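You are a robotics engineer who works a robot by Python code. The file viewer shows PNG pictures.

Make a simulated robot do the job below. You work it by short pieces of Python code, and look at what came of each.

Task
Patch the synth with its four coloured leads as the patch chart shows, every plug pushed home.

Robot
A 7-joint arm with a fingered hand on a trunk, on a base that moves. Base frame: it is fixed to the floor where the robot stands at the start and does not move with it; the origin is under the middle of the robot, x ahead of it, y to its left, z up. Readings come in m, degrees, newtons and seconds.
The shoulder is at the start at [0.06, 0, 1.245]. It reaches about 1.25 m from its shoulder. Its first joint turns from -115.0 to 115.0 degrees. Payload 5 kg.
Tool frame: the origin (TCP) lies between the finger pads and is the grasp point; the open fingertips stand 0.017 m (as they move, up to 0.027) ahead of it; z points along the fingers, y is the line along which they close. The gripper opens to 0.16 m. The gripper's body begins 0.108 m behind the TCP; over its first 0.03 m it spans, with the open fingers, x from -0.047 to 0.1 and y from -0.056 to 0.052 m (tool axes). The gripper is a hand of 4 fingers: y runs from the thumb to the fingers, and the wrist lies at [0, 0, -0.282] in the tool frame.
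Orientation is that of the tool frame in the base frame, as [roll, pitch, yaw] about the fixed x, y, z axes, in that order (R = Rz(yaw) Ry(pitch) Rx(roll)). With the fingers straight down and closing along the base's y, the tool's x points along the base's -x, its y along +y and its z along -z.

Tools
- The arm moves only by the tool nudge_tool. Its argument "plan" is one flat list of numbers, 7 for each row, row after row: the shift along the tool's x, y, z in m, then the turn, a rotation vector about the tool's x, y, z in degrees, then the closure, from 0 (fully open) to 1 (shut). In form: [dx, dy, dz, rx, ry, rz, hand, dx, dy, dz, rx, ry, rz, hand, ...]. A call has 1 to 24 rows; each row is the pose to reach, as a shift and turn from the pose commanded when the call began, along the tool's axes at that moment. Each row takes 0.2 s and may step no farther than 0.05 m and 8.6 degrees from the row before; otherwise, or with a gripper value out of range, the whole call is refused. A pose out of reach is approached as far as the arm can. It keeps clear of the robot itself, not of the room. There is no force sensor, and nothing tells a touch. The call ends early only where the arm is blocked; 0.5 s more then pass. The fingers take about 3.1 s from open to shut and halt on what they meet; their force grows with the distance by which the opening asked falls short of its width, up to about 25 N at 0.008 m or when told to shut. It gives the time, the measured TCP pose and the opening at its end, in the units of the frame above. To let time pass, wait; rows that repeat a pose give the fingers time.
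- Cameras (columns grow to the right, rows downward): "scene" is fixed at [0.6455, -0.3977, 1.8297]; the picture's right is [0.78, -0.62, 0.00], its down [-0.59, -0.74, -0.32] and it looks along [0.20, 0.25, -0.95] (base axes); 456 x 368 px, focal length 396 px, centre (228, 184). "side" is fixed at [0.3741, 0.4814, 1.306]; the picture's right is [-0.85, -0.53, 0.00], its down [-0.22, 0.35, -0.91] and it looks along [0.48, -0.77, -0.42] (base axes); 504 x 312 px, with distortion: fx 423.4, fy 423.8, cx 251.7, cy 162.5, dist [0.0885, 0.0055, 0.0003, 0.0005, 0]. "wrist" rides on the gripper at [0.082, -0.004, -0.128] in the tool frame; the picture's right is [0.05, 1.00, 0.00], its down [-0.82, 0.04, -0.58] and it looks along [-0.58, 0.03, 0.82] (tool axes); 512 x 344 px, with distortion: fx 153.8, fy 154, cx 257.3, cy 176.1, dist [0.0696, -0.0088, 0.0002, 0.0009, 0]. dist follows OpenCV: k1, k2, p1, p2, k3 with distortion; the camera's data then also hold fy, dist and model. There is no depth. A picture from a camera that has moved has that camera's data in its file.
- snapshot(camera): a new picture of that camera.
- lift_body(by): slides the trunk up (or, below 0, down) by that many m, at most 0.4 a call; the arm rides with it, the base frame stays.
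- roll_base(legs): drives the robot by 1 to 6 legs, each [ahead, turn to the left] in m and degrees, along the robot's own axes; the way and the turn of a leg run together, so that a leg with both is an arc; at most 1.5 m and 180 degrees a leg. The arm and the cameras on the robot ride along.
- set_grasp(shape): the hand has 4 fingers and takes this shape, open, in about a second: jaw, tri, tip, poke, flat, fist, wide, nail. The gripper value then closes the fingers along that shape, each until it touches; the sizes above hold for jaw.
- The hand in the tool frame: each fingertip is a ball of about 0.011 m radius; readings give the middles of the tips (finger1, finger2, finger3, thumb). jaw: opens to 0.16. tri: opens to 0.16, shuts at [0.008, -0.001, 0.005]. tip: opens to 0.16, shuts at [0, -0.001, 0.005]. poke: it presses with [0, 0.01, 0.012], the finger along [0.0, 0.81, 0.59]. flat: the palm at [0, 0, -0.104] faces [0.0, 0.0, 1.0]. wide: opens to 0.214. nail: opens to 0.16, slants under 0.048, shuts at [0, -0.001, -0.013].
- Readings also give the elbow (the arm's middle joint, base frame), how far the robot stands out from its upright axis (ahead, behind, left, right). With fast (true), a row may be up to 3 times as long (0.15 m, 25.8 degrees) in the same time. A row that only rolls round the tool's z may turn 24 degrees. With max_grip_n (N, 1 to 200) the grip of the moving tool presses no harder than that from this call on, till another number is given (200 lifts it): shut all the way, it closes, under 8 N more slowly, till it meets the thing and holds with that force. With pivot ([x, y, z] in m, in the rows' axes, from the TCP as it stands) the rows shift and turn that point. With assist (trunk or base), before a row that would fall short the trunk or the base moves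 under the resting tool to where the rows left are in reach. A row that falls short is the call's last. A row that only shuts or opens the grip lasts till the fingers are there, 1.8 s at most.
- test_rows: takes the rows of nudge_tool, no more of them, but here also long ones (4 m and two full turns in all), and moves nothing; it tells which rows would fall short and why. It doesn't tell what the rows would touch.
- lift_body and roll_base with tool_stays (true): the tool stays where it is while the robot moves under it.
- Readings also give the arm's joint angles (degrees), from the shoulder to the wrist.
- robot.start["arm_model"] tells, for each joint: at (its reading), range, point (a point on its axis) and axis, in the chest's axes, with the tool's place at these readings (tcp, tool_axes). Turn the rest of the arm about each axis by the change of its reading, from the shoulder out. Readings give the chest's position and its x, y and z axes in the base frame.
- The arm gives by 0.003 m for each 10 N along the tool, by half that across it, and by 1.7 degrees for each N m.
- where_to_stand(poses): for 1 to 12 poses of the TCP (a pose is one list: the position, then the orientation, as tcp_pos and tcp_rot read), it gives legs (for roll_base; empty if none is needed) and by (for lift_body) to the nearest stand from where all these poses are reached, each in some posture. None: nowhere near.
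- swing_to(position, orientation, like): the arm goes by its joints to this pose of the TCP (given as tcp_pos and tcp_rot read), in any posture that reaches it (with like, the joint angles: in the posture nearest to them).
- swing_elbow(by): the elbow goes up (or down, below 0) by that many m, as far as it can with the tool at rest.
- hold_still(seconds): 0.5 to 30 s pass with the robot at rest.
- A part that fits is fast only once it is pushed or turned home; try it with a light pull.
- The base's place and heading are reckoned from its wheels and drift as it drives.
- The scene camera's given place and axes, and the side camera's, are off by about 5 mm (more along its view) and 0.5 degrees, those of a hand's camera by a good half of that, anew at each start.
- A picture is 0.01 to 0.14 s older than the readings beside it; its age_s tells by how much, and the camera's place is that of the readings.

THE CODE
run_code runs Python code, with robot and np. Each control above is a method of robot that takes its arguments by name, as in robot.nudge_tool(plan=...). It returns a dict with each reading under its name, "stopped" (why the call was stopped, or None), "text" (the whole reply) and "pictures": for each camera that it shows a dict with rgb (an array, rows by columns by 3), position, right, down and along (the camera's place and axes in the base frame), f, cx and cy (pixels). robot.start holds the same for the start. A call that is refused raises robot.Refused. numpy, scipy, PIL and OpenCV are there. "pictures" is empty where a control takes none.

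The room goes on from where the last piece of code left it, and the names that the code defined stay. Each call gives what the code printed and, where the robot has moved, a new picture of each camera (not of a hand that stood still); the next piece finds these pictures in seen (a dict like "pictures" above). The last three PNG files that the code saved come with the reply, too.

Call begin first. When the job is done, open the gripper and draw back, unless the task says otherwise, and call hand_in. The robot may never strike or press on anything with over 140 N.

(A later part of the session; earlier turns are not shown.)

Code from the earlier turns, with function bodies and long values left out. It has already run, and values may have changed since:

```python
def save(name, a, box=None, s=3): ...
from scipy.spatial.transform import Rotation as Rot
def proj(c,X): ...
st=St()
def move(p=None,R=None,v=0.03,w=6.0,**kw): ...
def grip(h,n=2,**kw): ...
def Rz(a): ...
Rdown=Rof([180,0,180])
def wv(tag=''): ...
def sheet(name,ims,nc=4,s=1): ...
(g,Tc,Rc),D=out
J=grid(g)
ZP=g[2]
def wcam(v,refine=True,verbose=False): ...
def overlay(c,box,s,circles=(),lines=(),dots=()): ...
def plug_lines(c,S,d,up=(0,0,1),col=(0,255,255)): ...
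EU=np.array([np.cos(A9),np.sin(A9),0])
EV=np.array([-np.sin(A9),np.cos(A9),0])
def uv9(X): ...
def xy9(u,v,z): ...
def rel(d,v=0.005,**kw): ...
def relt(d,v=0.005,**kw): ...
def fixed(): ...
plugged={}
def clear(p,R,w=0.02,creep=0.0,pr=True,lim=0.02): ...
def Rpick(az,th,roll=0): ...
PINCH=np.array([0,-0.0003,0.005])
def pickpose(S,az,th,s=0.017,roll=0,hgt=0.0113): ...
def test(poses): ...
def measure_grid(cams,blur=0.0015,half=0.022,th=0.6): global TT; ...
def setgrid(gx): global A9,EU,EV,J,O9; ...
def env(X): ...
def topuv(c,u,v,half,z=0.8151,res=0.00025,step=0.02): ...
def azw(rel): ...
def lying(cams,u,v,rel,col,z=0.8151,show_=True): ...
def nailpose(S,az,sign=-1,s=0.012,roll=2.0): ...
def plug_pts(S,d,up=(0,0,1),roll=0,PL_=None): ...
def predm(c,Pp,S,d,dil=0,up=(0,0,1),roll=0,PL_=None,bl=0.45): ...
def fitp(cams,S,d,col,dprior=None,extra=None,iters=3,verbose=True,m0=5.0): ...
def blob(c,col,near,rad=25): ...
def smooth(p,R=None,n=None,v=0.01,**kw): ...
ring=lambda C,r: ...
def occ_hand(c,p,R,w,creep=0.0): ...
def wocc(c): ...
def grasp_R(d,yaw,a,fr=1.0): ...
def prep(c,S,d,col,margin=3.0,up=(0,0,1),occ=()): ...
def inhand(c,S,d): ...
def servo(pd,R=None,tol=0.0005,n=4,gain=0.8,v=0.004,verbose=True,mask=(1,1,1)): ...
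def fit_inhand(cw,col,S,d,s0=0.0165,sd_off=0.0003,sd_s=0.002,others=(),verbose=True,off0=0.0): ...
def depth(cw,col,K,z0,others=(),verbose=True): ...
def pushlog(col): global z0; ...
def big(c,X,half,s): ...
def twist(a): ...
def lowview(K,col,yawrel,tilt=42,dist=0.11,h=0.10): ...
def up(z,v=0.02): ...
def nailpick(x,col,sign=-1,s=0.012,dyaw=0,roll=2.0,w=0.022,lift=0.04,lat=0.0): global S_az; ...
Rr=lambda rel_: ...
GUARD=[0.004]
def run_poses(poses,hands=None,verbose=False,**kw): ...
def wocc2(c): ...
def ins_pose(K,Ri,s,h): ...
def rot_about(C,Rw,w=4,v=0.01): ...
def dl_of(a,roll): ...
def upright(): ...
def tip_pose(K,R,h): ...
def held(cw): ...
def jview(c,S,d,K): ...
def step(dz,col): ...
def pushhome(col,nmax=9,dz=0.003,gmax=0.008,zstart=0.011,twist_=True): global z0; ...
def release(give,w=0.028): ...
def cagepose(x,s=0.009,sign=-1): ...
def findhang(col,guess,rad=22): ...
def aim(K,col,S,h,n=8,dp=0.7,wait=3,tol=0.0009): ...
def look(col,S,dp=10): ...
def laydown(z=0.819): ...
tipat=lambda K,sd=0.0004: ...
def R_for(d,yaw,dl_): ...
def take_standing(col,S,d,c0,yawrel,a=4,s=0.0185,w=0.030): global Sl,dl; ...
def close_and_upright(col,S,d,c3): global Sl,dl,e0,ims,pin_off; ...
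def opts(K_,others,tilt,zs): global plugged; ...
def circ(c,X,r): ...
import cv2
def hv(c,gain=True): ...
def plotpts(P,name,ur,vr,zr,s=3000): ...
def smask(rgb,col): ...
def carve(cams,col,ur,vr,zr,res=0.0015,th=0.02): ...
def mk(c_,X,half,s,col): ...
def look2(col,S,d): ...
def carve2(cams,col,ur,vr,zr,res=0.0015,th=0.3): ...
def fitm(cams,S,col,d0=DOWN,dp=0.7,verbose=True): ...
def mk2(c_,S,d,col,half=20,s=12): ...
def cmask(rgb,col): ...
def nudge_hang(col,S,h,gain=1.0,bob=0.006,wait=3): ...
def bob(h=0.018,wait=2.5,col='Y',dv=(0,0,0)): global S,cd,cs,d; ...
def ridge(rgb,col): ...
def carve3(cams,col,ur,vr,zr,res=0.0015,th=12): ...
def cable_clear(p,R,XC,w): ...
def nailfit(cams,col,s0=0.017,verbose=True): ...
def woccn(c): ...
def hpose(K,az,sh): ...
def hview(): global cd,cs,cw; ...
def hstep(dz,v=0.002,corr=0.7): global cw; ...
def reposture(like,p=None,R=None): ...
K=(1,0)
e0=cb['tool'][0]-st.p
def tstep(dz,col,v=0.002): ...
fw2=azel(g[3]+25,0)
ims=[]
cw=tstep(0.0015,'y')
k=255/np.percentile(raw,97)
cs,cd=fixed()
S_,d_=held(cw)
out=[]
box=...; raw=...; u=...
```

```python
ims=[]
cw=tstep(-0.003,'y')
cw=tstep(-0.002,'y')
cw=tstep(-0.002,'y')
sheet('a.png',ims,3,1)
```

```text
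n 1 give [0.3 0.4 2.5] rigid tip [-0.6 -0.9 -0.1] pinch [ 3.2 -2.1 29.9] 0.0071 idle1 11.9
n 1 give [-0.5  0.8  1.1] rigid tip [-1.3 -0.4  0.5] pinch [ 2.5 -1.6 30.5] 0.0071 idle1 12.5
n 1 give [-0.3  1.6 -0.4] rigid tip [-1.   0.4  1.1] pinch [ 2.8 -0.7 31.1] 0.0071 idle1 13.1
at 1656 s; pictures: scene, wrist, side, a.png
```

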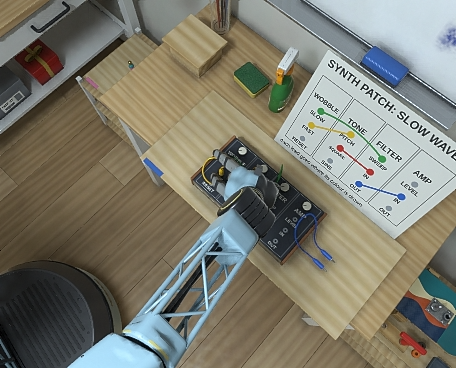

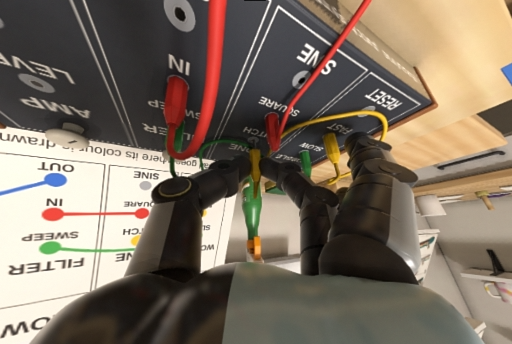

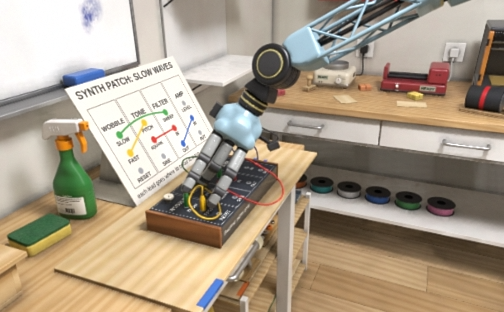

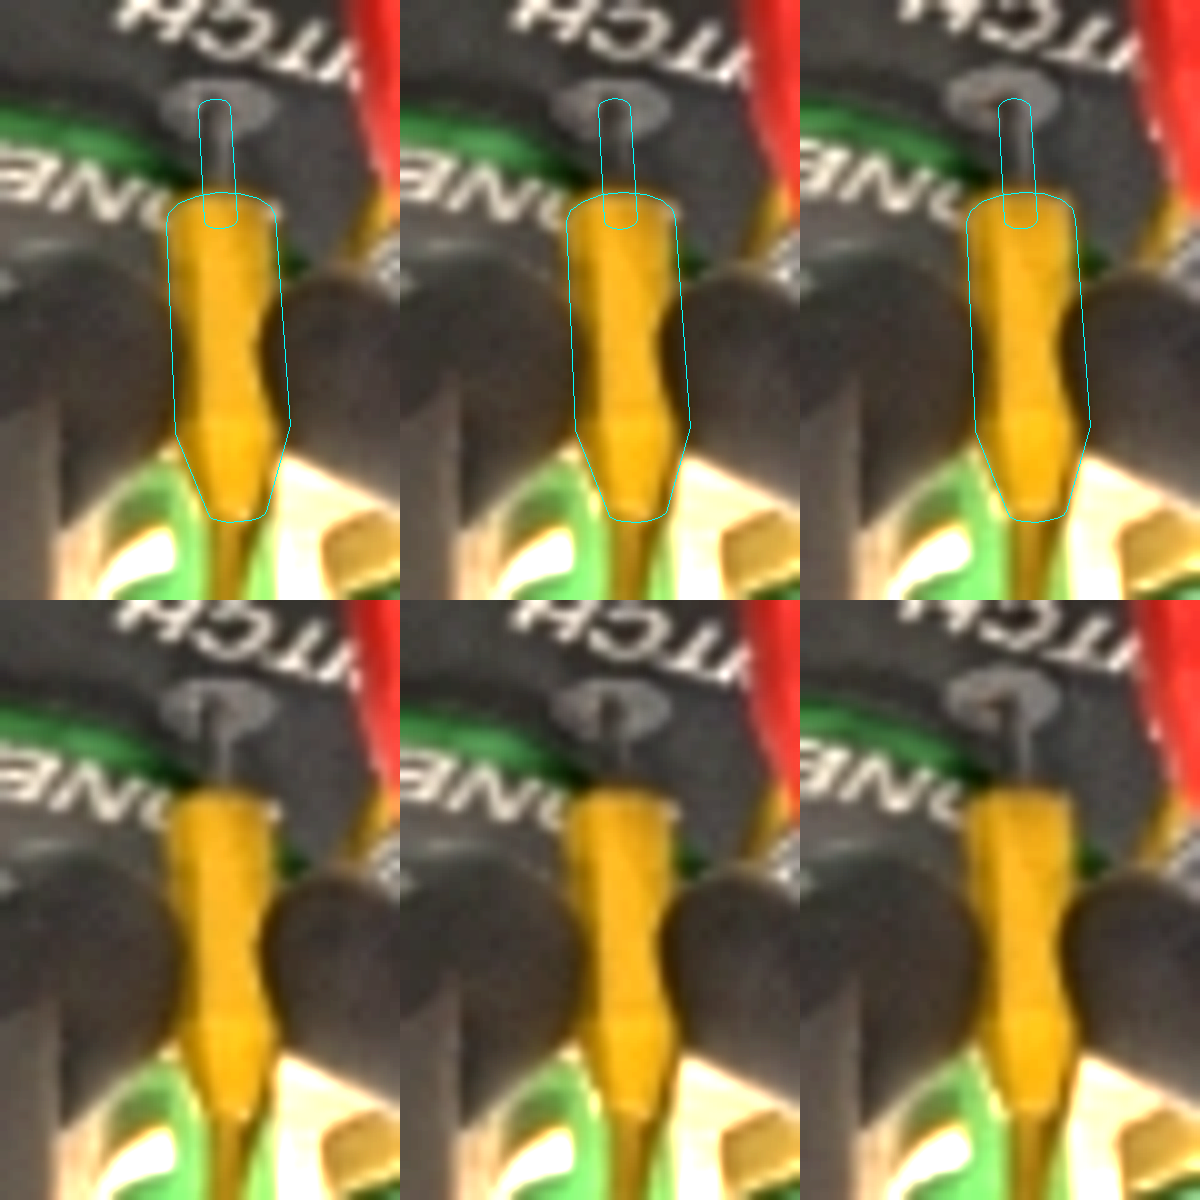

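```python
ims=[]
cw=tstep(0.003,'y'); cw=tstep(0.0025,'y')
side_=np.cross([0,0,1.],fw2)   # left of heading
def pivot(deg,axis,P,w=2.0):
    Q=Rot.from_rotvec(np.radians(deg)*np.array(axis)).as_matrix()
    move(P+Q@(st.p-P),Q@st.R,v=0.002,w=w)
Pv=J[K]-e0+[0,0,-0.005]
print('top moves',Rot.from_rotvec(np.radians(-1.5)*side_).as_matrix()@np.array([0,0,0.03]), fw2)
for i in range(2):
    pivot(-1.5,side_,Pv); cw=tstep(0.0002,'y')
sheet('a.png',ims,4,1)
```

```text
n 1 give [-0.2  1.6  1.7] rigid tip [-0.8  0.3  0.1] pinch [ 3.  -0.8 30.1] 0.0071 idle1 12.0
n 1 give [1.1 1.5 3.4] rigid tip [ 0.5  0.  -0.6] pinch [ 4.2 -1.1 29.3] 0.0071 idle1 11.2
top moves [-0.0007 -0.0004  0.03  ] [0.8341 0.5517 0.    ]
n 2 give [-0.2  1.2  4. ] rigid tip [-0.9 -0.  -0.3] pinch [ 2.2 -1.5 29.8] 0.0071 idle1 11.0
n 2 give [0.2 1.6 1.4] rigid tip [-0.6  0.3 -3.2] pinch [ 1.8 -1.6 26.9] 0.0071 idle1 7.6
at 1662 s; pictures: scene, wrist, side, a.png
```

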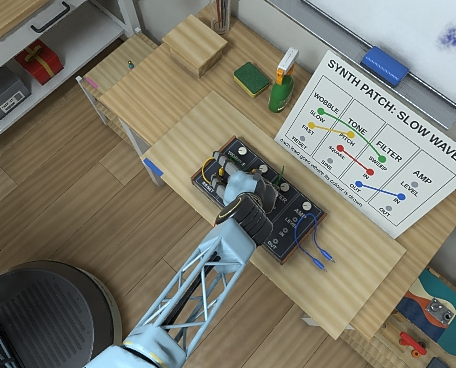

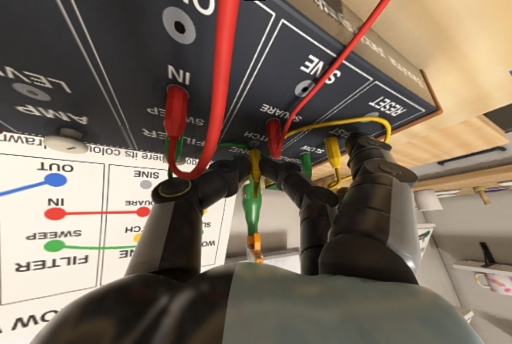

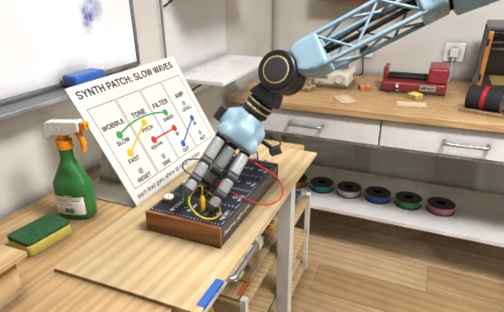

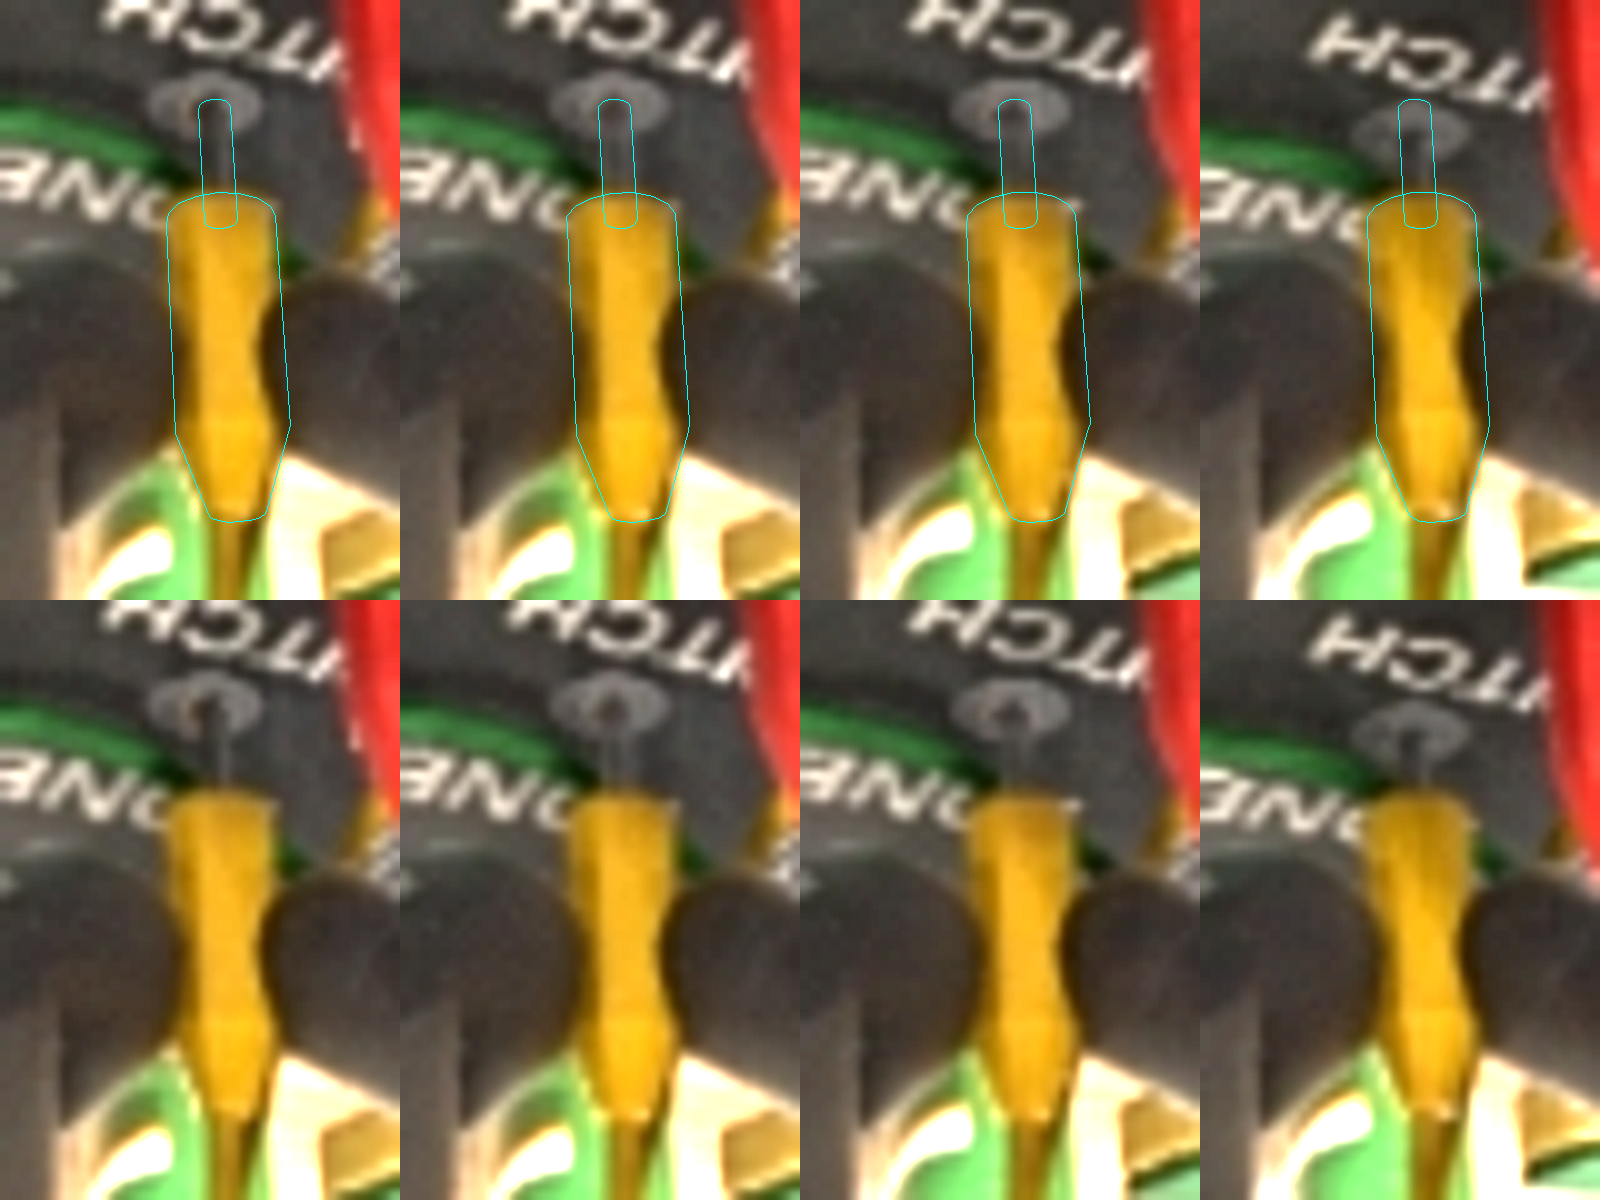

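```python
ims=[]
cw=tstep(0.0025,'y'); cw=tstep(0.0025,'y')
sheet('a.png',ims,4,1)
```

```text
n 2 give [-0.1  2.   1.9] rigid tip [-0.8  0.6 -5.1] pinch [ 1.6 -1.2 25. ] 0.0071 idle1 5.6
n 2 give [0.2 1.7 2.5] rigid tip [-0.5  0.3 -7. ] pinch [ 1.9 -1.5 23.1] 0.0071 idle1 3.6
at 1664 s; pictures: scene, wrist, side, a.png
```

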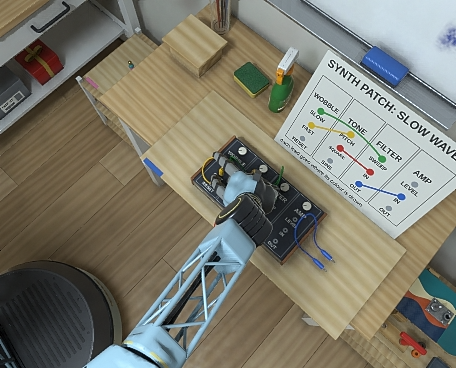

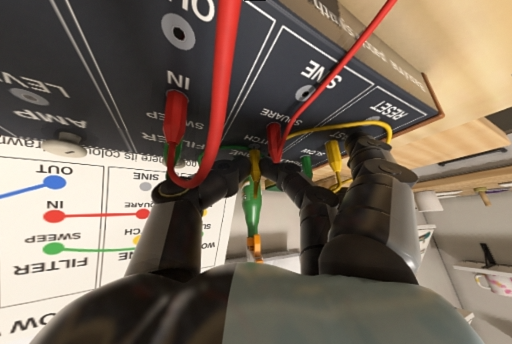

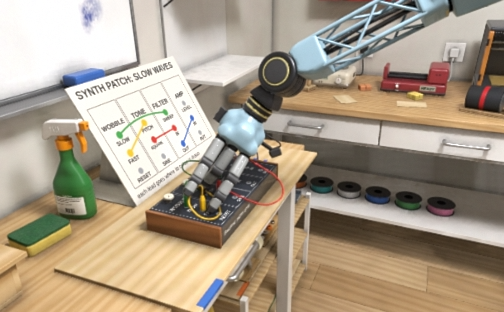

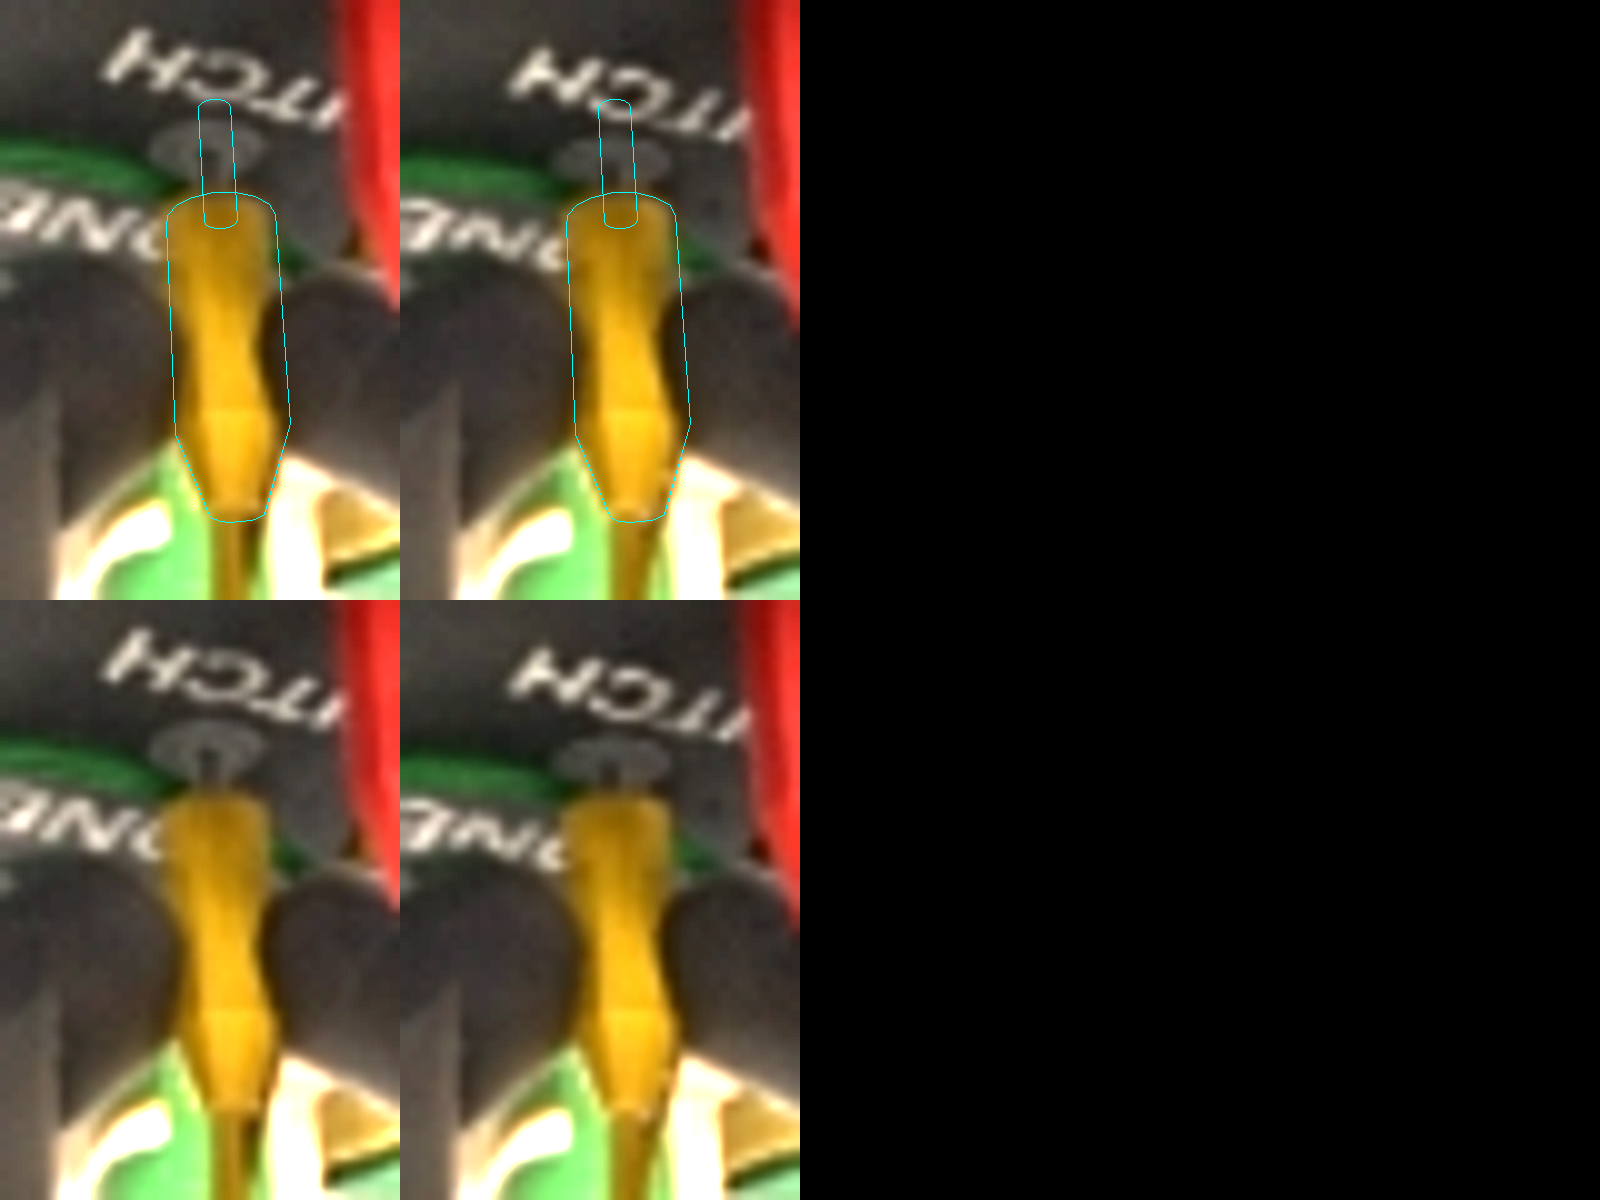

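```python
release(0.0022)
rel([0,0,0.012],0.004)
c1=wocc(wcam(wv())); cs1,cd1=fixed()
relt([0,0,-0.03],0.008)
c2=wocc(wcam(wv())); cs2,cd2=fixed()
u=proj(cd1,J[K]).astype(int); box=(u[0]-70,u[1]-70,u[0]+50,u[1]+40)
save('a.png',np.concatenate([overlay(cd1,box,6),overlay(cd2,box,6)],1),None,1)
box=(200,100,420,230)
save('b.png',np.concatenate([overlay(c1,box,5),overlay(c2,box,5)],0),None,1)
```

```text
at 1669 s; pictures: scene, wrist, side, a.png, b.png
```

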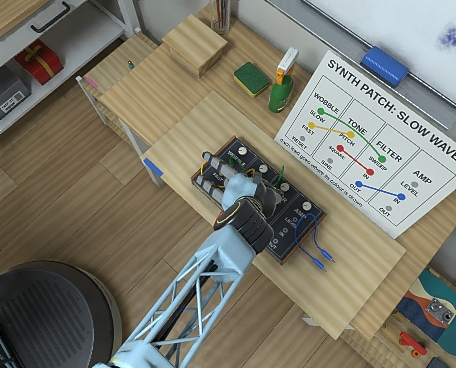

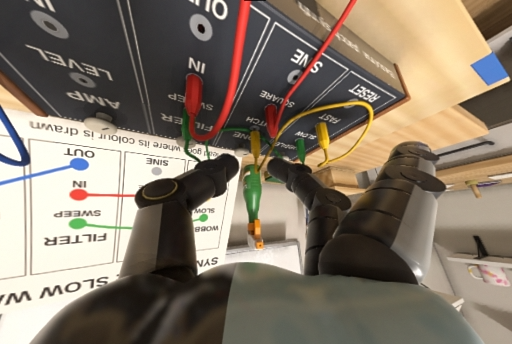

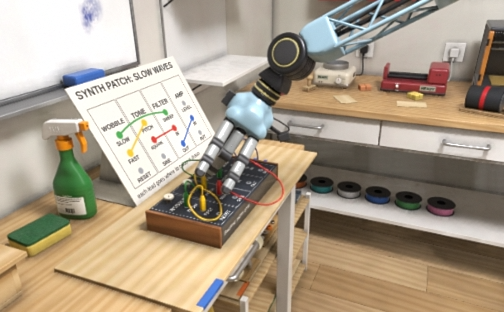

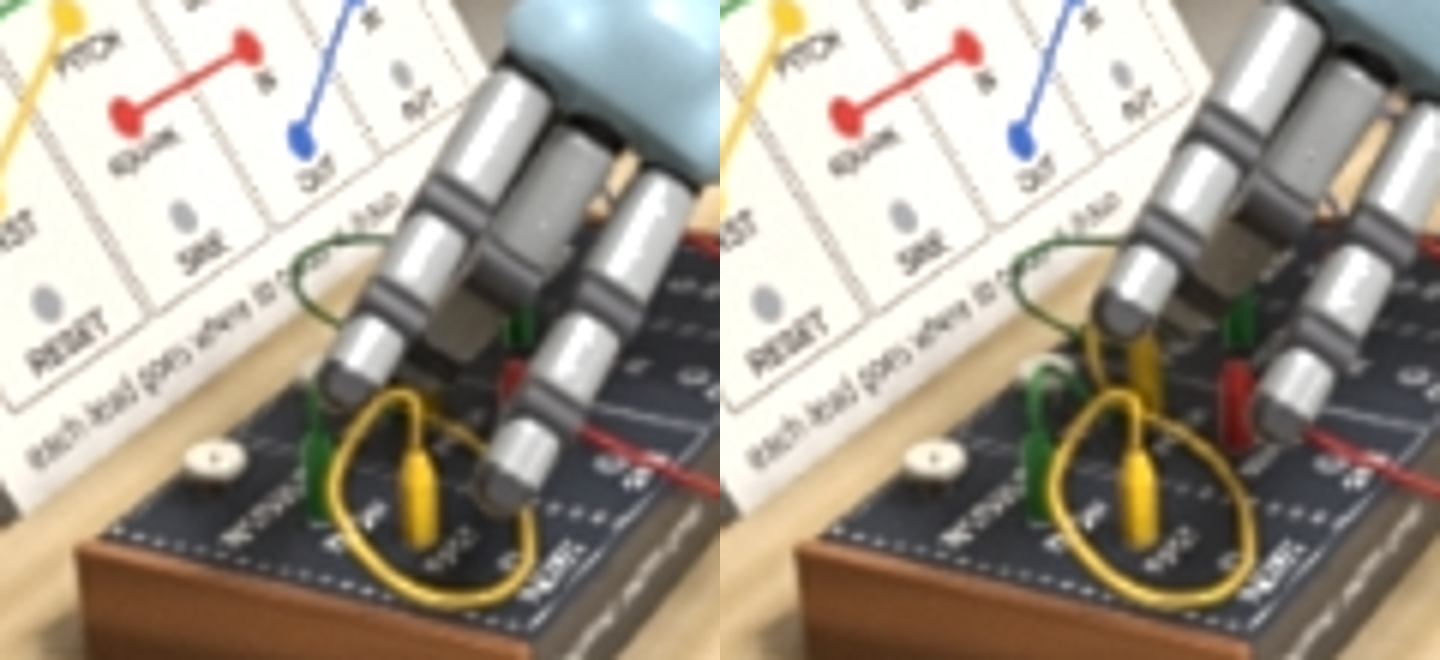

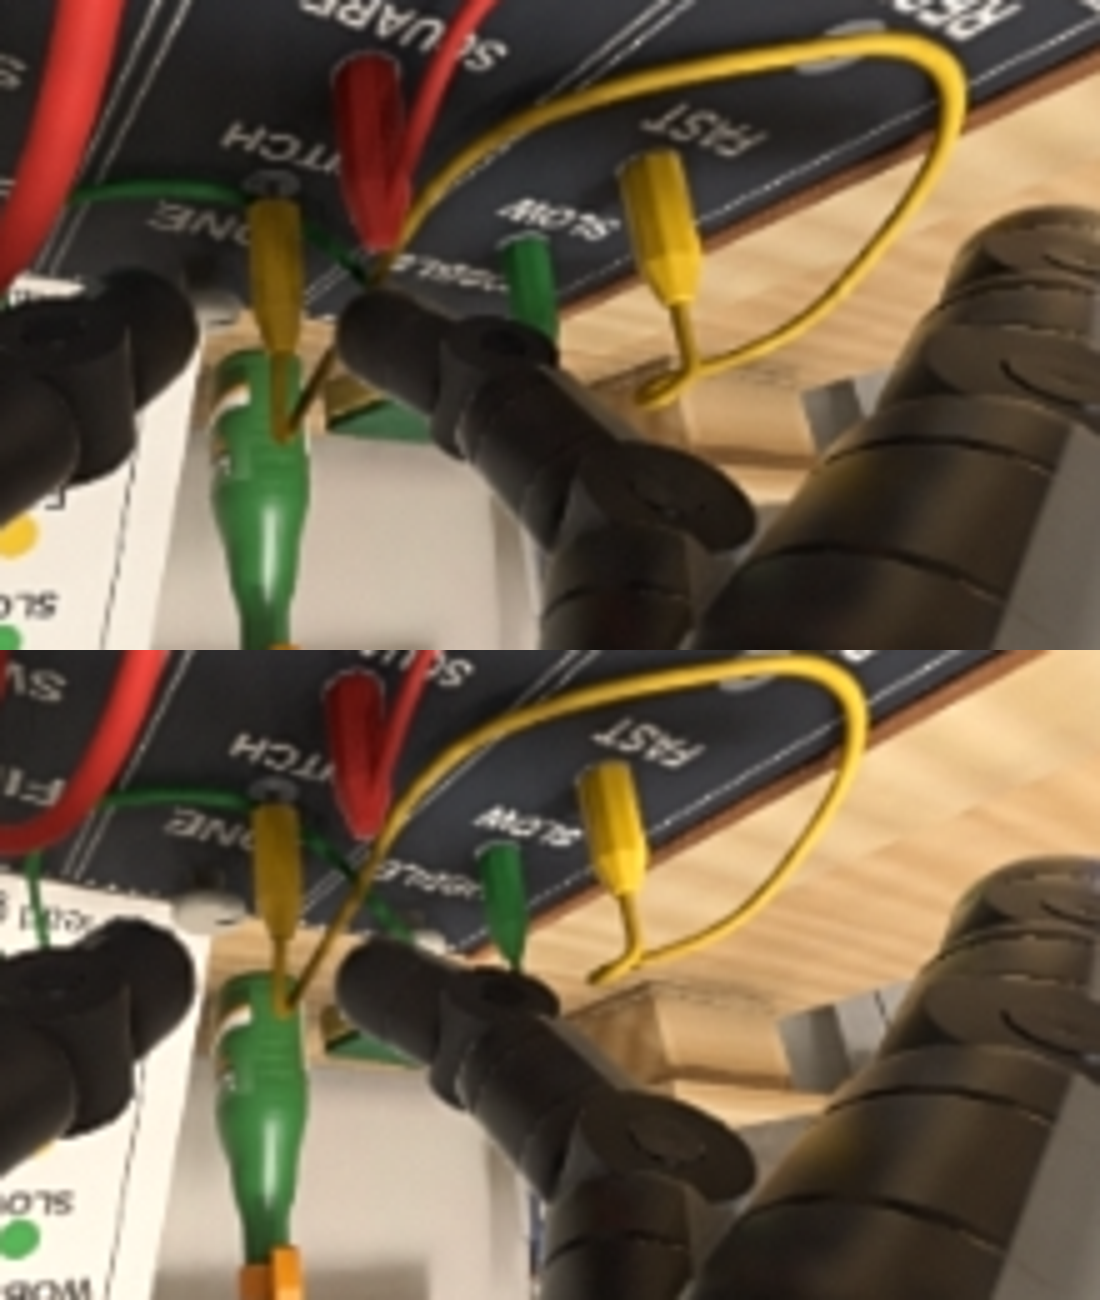

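```python
relt([0,0,-0.05],0.01); GUARD[0]=0.004
rel([-0.10,0,0.06],0.02)
cs,cd=fixed()
u=proj(cs,J[K]).astype(int); box=(u[0]-60,u[1]-45,u[0]+60,u[1]+55)
save('a.png',overlay(cs,box,9),None,1)
u=proj(cd,J[K]).astype(int); box=(u[0]-60,u[1]-55,u[0]+70,u[1]+45)
save('b.png',overlay(cd,box,9),None,1)
```

```text
at 1672 s; pictures: scene, wrist, side, a.png, b.png
```

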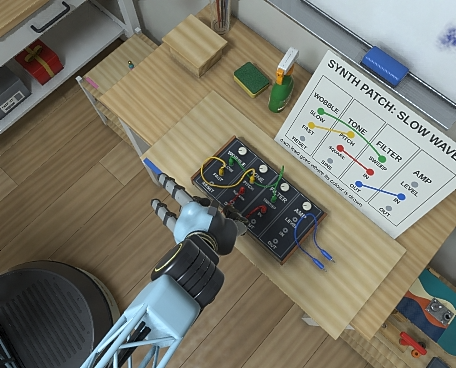

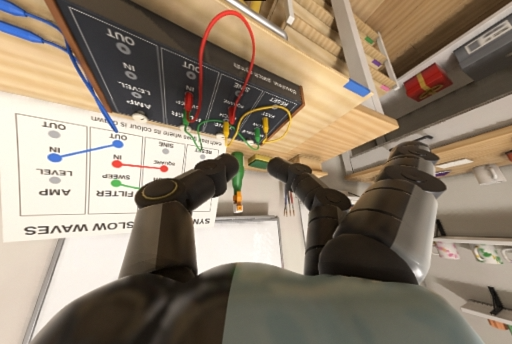

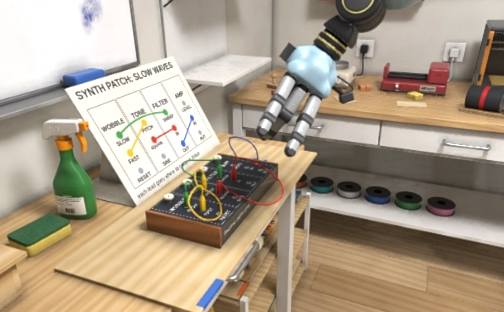

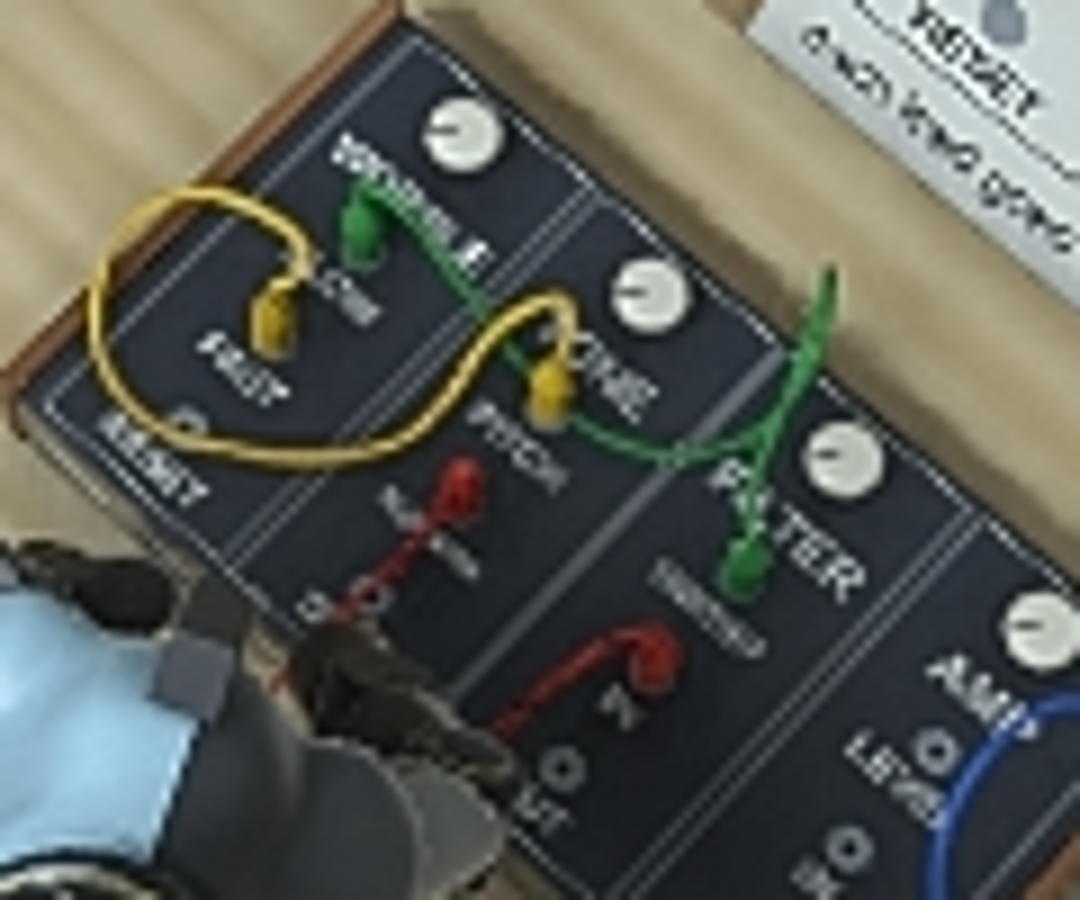

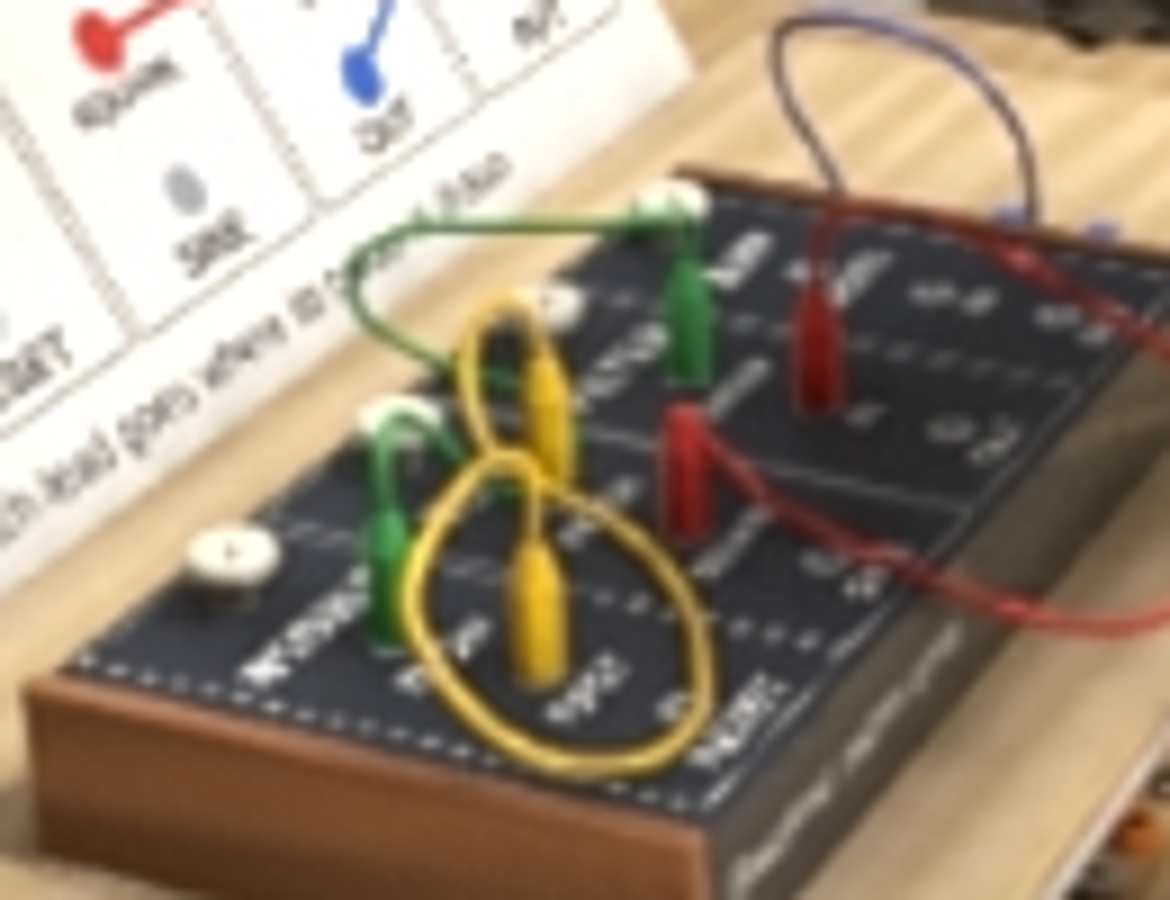

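```python
c3=wocc(wcam(wv()))
out=[]
for z in (0.0015,0.005):
  for c in (cs,c1,c2):
    im=topuv(c,0.0,-0.074,0.04,z=ZP+z,res=0.00016,step=0.01); im=np.clip(im.astype(float)*1.5,0,255).astype(np.uint8).copy()
    cv2.circle(im,(250,250),int(0.0055/0.00016),(255,0,255),1); out.append(im)
sheet('a.png',out,3,1)
```

```text
at 1672 s; pictures: a.png
```

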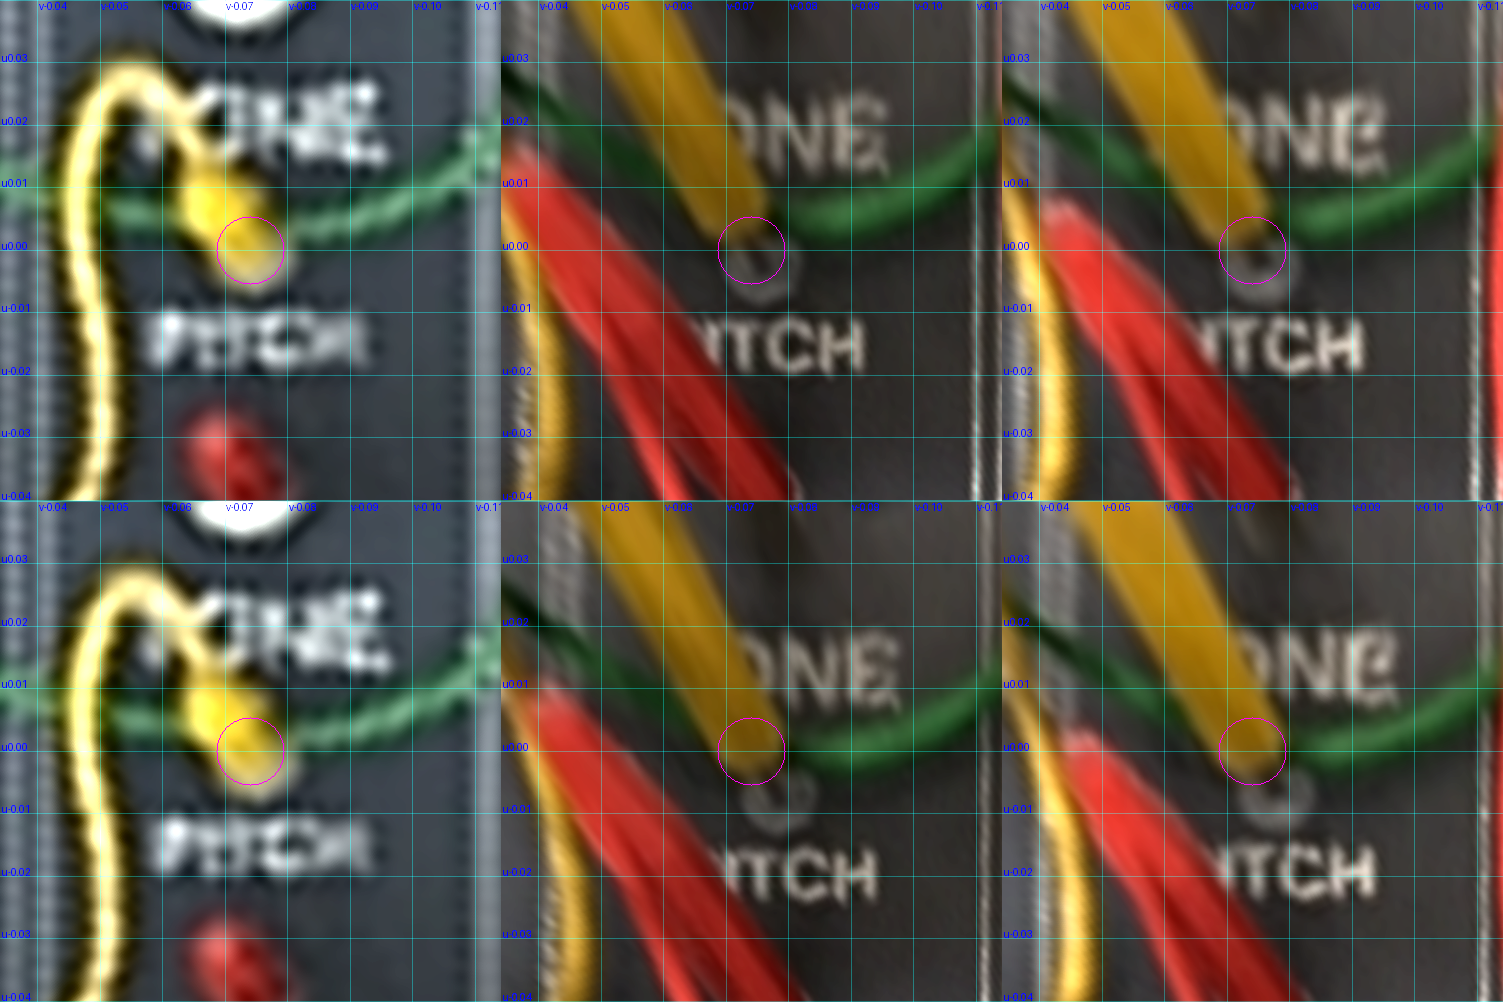

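```python
P,X=carve3([cs,cd,c3],'g',(-0.02,0.10),(-0.17,0.02),(ZP,ZP+0.08),res=0.0012,th=8)
print(len(P))
try:
    r=plotpts(P)
except Exception as e: print(e)
```

```text
10488
plotpts() missing 4 required positional arguments: 'name', 'ur', 'vr', and 'zr'
at 1672 s; pictures: none, as the robot has not moved
```

```python
P,X=carve3([cs,cd,c3],'g',(-0.02,0.10),(-0.17,0.02),(ZP,ZP+0.08),res=0.0012,th=14)
plotpts(P,'a.png',(-0.05,0.10),(-0.18,0.03),(ZP-0.005,ZP+0.08),s=4000)
P,X=carve3([cs,c2],'g',(-0.02,0.10),(-0.17,0.02),(ZP,ZP+0.08),res=0.0012,th=18)
plotpts(P,'b.png',(-0.05,0.10),(-0.18,0.03),(ZP-0.005,ZP+0.08),s=4000)
```

```text
at 1672 s; pictures: a.png, b.png
```

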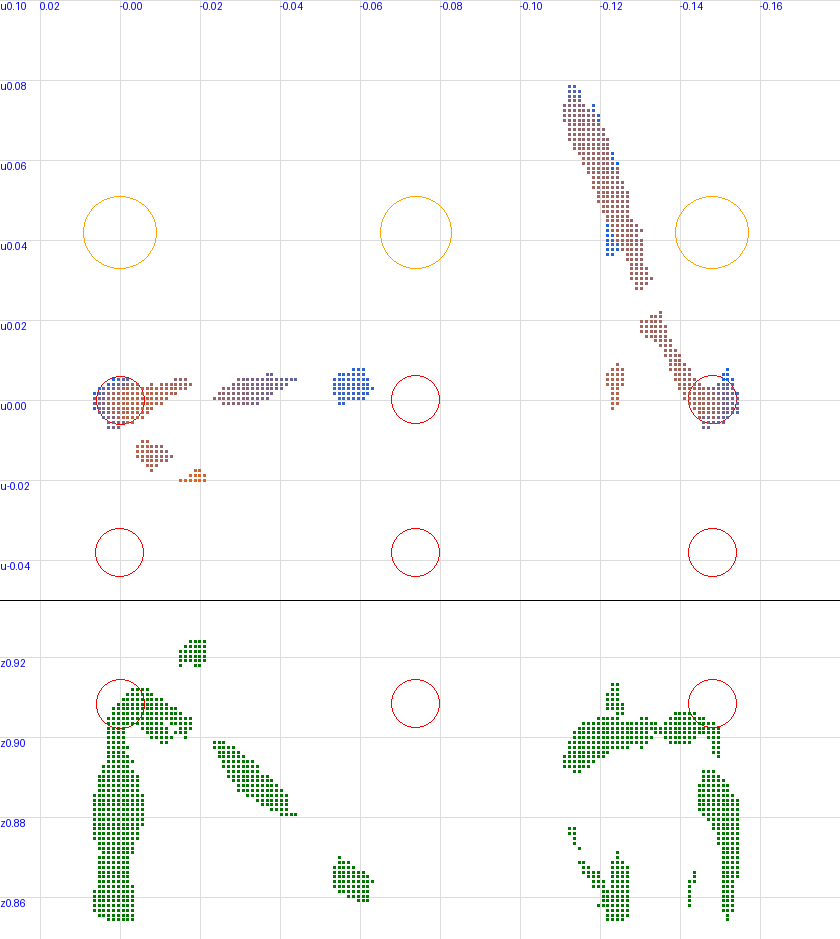

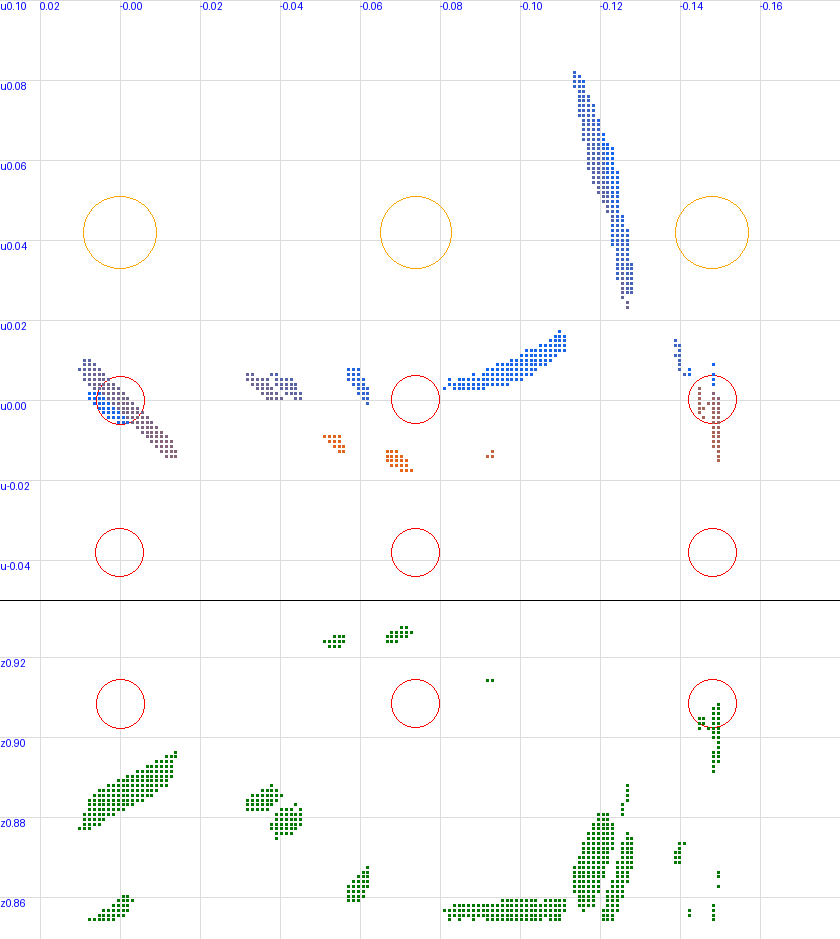

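```python
print(PINCH)
plugged[(1,0)]='y'
Rp=Rz(g[3]-90)@Rdown
print(Rp[:,1]@EU)
tipl=np.array([0,0.0103,0.006])   # finger2 ball centre when shut
pA=xy9(-0.005,-0.100,ZP+0.0103+0.0006)-Rp@tipl; pB=pA+0.014*EU
clear(pA,Rp,0.0); clear(pB,Rp,0.0)
print(st.r['joints'] if 'joints' in st.r else st.r.keys())
```

```text
[ 0.     -0.0003  0.005 ]
0.9999999999999999
{'thumbtip': (0.6, 'synth'), 'fingtip': (0.6, 'synth'), 'thumb': (6.6, 'plugs'), 'fing': (9.3, 'plugs')}
{'thumbtip': (0.6, 'synth'), 'fingtip': (0.6, 'synth'), 'thumb': (6.3, 'plugs'), 'fing': (9.2, 'knob')}
dict_keys(['stopped', 'text', 't', 'tcp_pos', 'tcp_rot', 'gripper_width', 'shape', 'fingertips', 'joint angles', 'elbow', "joints allow a turn about the tool's z of", 'trunk travel left (down, up)', 'robot x, y, heading', 'stands out', 'chest position', 'chest axes', 'pictures'])
at 1672 s; pictures: none, as the robot has not moved
```

```python
print(st.r['joint angles'])
grip(1.0,2,max_grip_n=5)
pH=pA+[0,0,0.10]
print(test([(np.r_[st.p[:2],pH[2]+0.03],Rr(0)),(pH,Rr(-45)),(pH,Rp),(pA,Rp)]))
move(np.r_[st.p[:2],pH[2]+0.03],Rr(0),v=0.02); move(pH,Rr(-45),v=0.02); move(pH,Rp); move(pA+[0,0,0.055],Rp,v=0.012)
cw=servo(pA+[0,0,0.055]); print(st.r['joint angles'],st.r['fingertips'])
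save('a.png',cw['rgb'],(130,60,390,260),4)
```

```text
[72.6, 64.0, 65.1, 104.9, -43.1, 28.0, -119.8]
every row is in reach
fingertips at the last pose, as now bent (base frame): [[1.001, -0.153, 0.878], [0.9, -0.198, 0.865], [1.01, -0.212, 0.878], [0.881, -0.201, 0.867]]
servo 3 left [0.12 0.18 0.58] n 2
[24.6, 63.2, 21.8, 65.2, -23.7, 55.8, -8.9] [[0.0295, 0.0996, 0.0021], [-0.0006, 0.0074, 0.0056], [-0.03, 0.0992, 0.0012], [0.0, -0.0111, 0.0042]]
at 1685 s; pictures: scene, wrist, side, a.png
```

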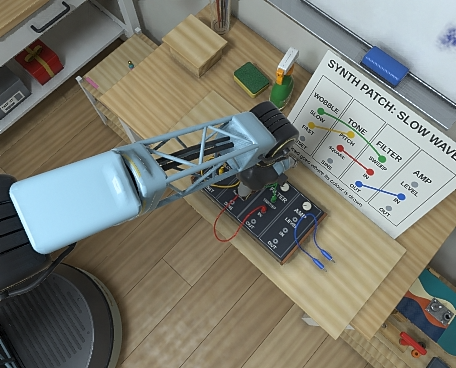

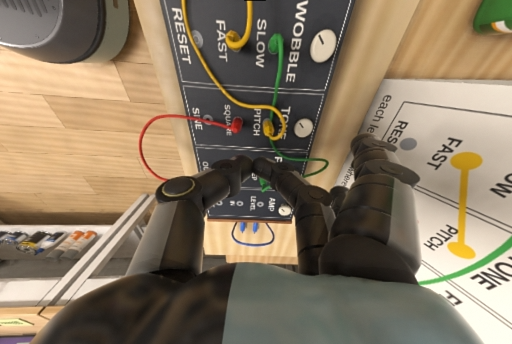

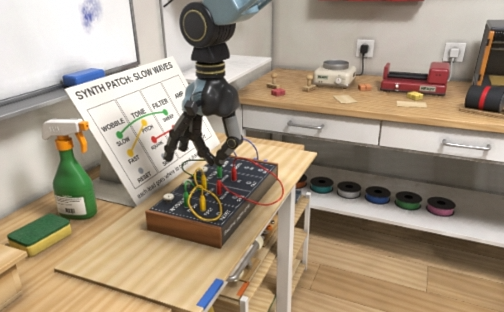

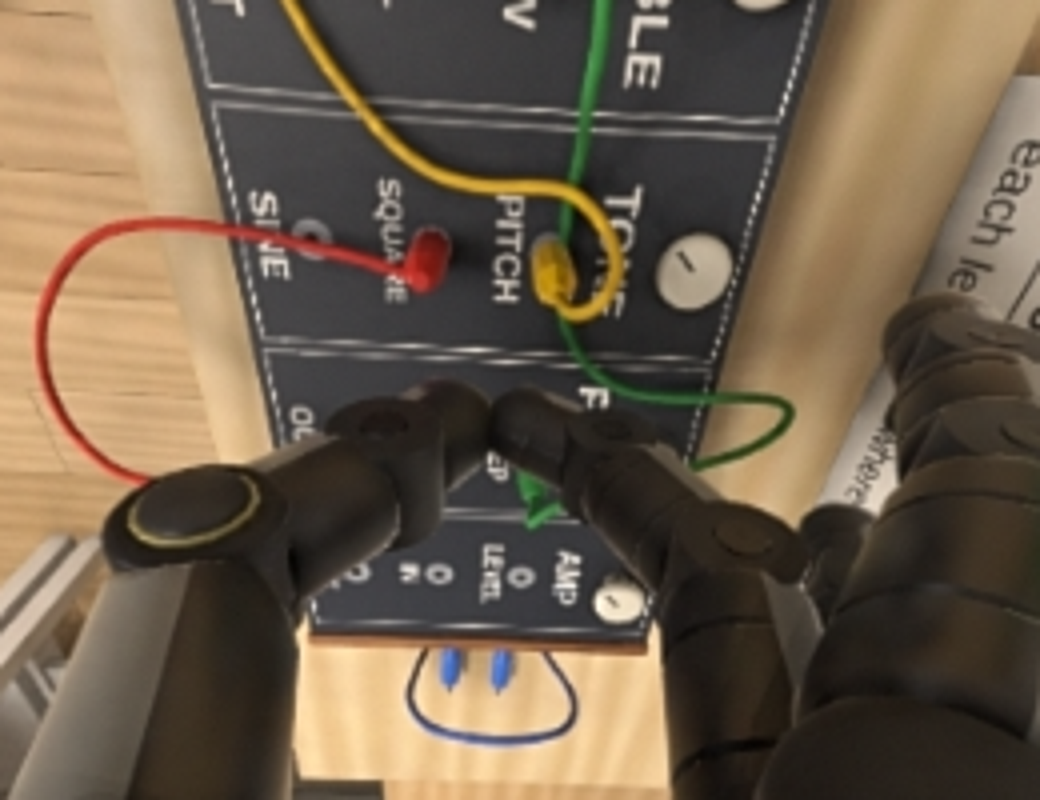

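```python
ims=[]
def tv(c,u=0.0,v=-0.085,z=0.0016):
    im=np.clip(topuv(c,u,v,0.04,z=ZP+z,res=0.0002,step=0.01).astype(float)*1.4,0,255).astype(np.uint8).copy()
    cv2.circle(im,(int(200-(uv9(J[K])[1]-v)/0.0002),int(200-(uv9(J[K])[0]-u)/0.0002)),int(0.0055/0.0002),(255,0,255),1); return im
rel([0,0,-0.045],0.008); cw=servo(pA+[0,0,0.010]); ims.append(tv(cw))
rel([0,0,-0.008],0.004); cw=servo(pA+[0,0,0.0003],tol=0.0004,n=3); ims.append(tv(cw))
for i in range(2):
    rel(0.0095*EU,0.003); st.r=robot.hold_still(seconds=0.5); cw=wcam(wv()); ims.append(tv(cw)); print((cw['tool'][0]-pA)*1000)
sheet('a.png',ims,4,1)
```

```text
servo 3 left [0.35 1.2  0.99] n 2
servo 2 left [-0.12  0.61 -0.31] n 2
[7.5137 1.7444 1.295 ]
[17.5971  2.3475  0.9357]
at 1698 s; pictures: scene, wrist, side, a.png
```

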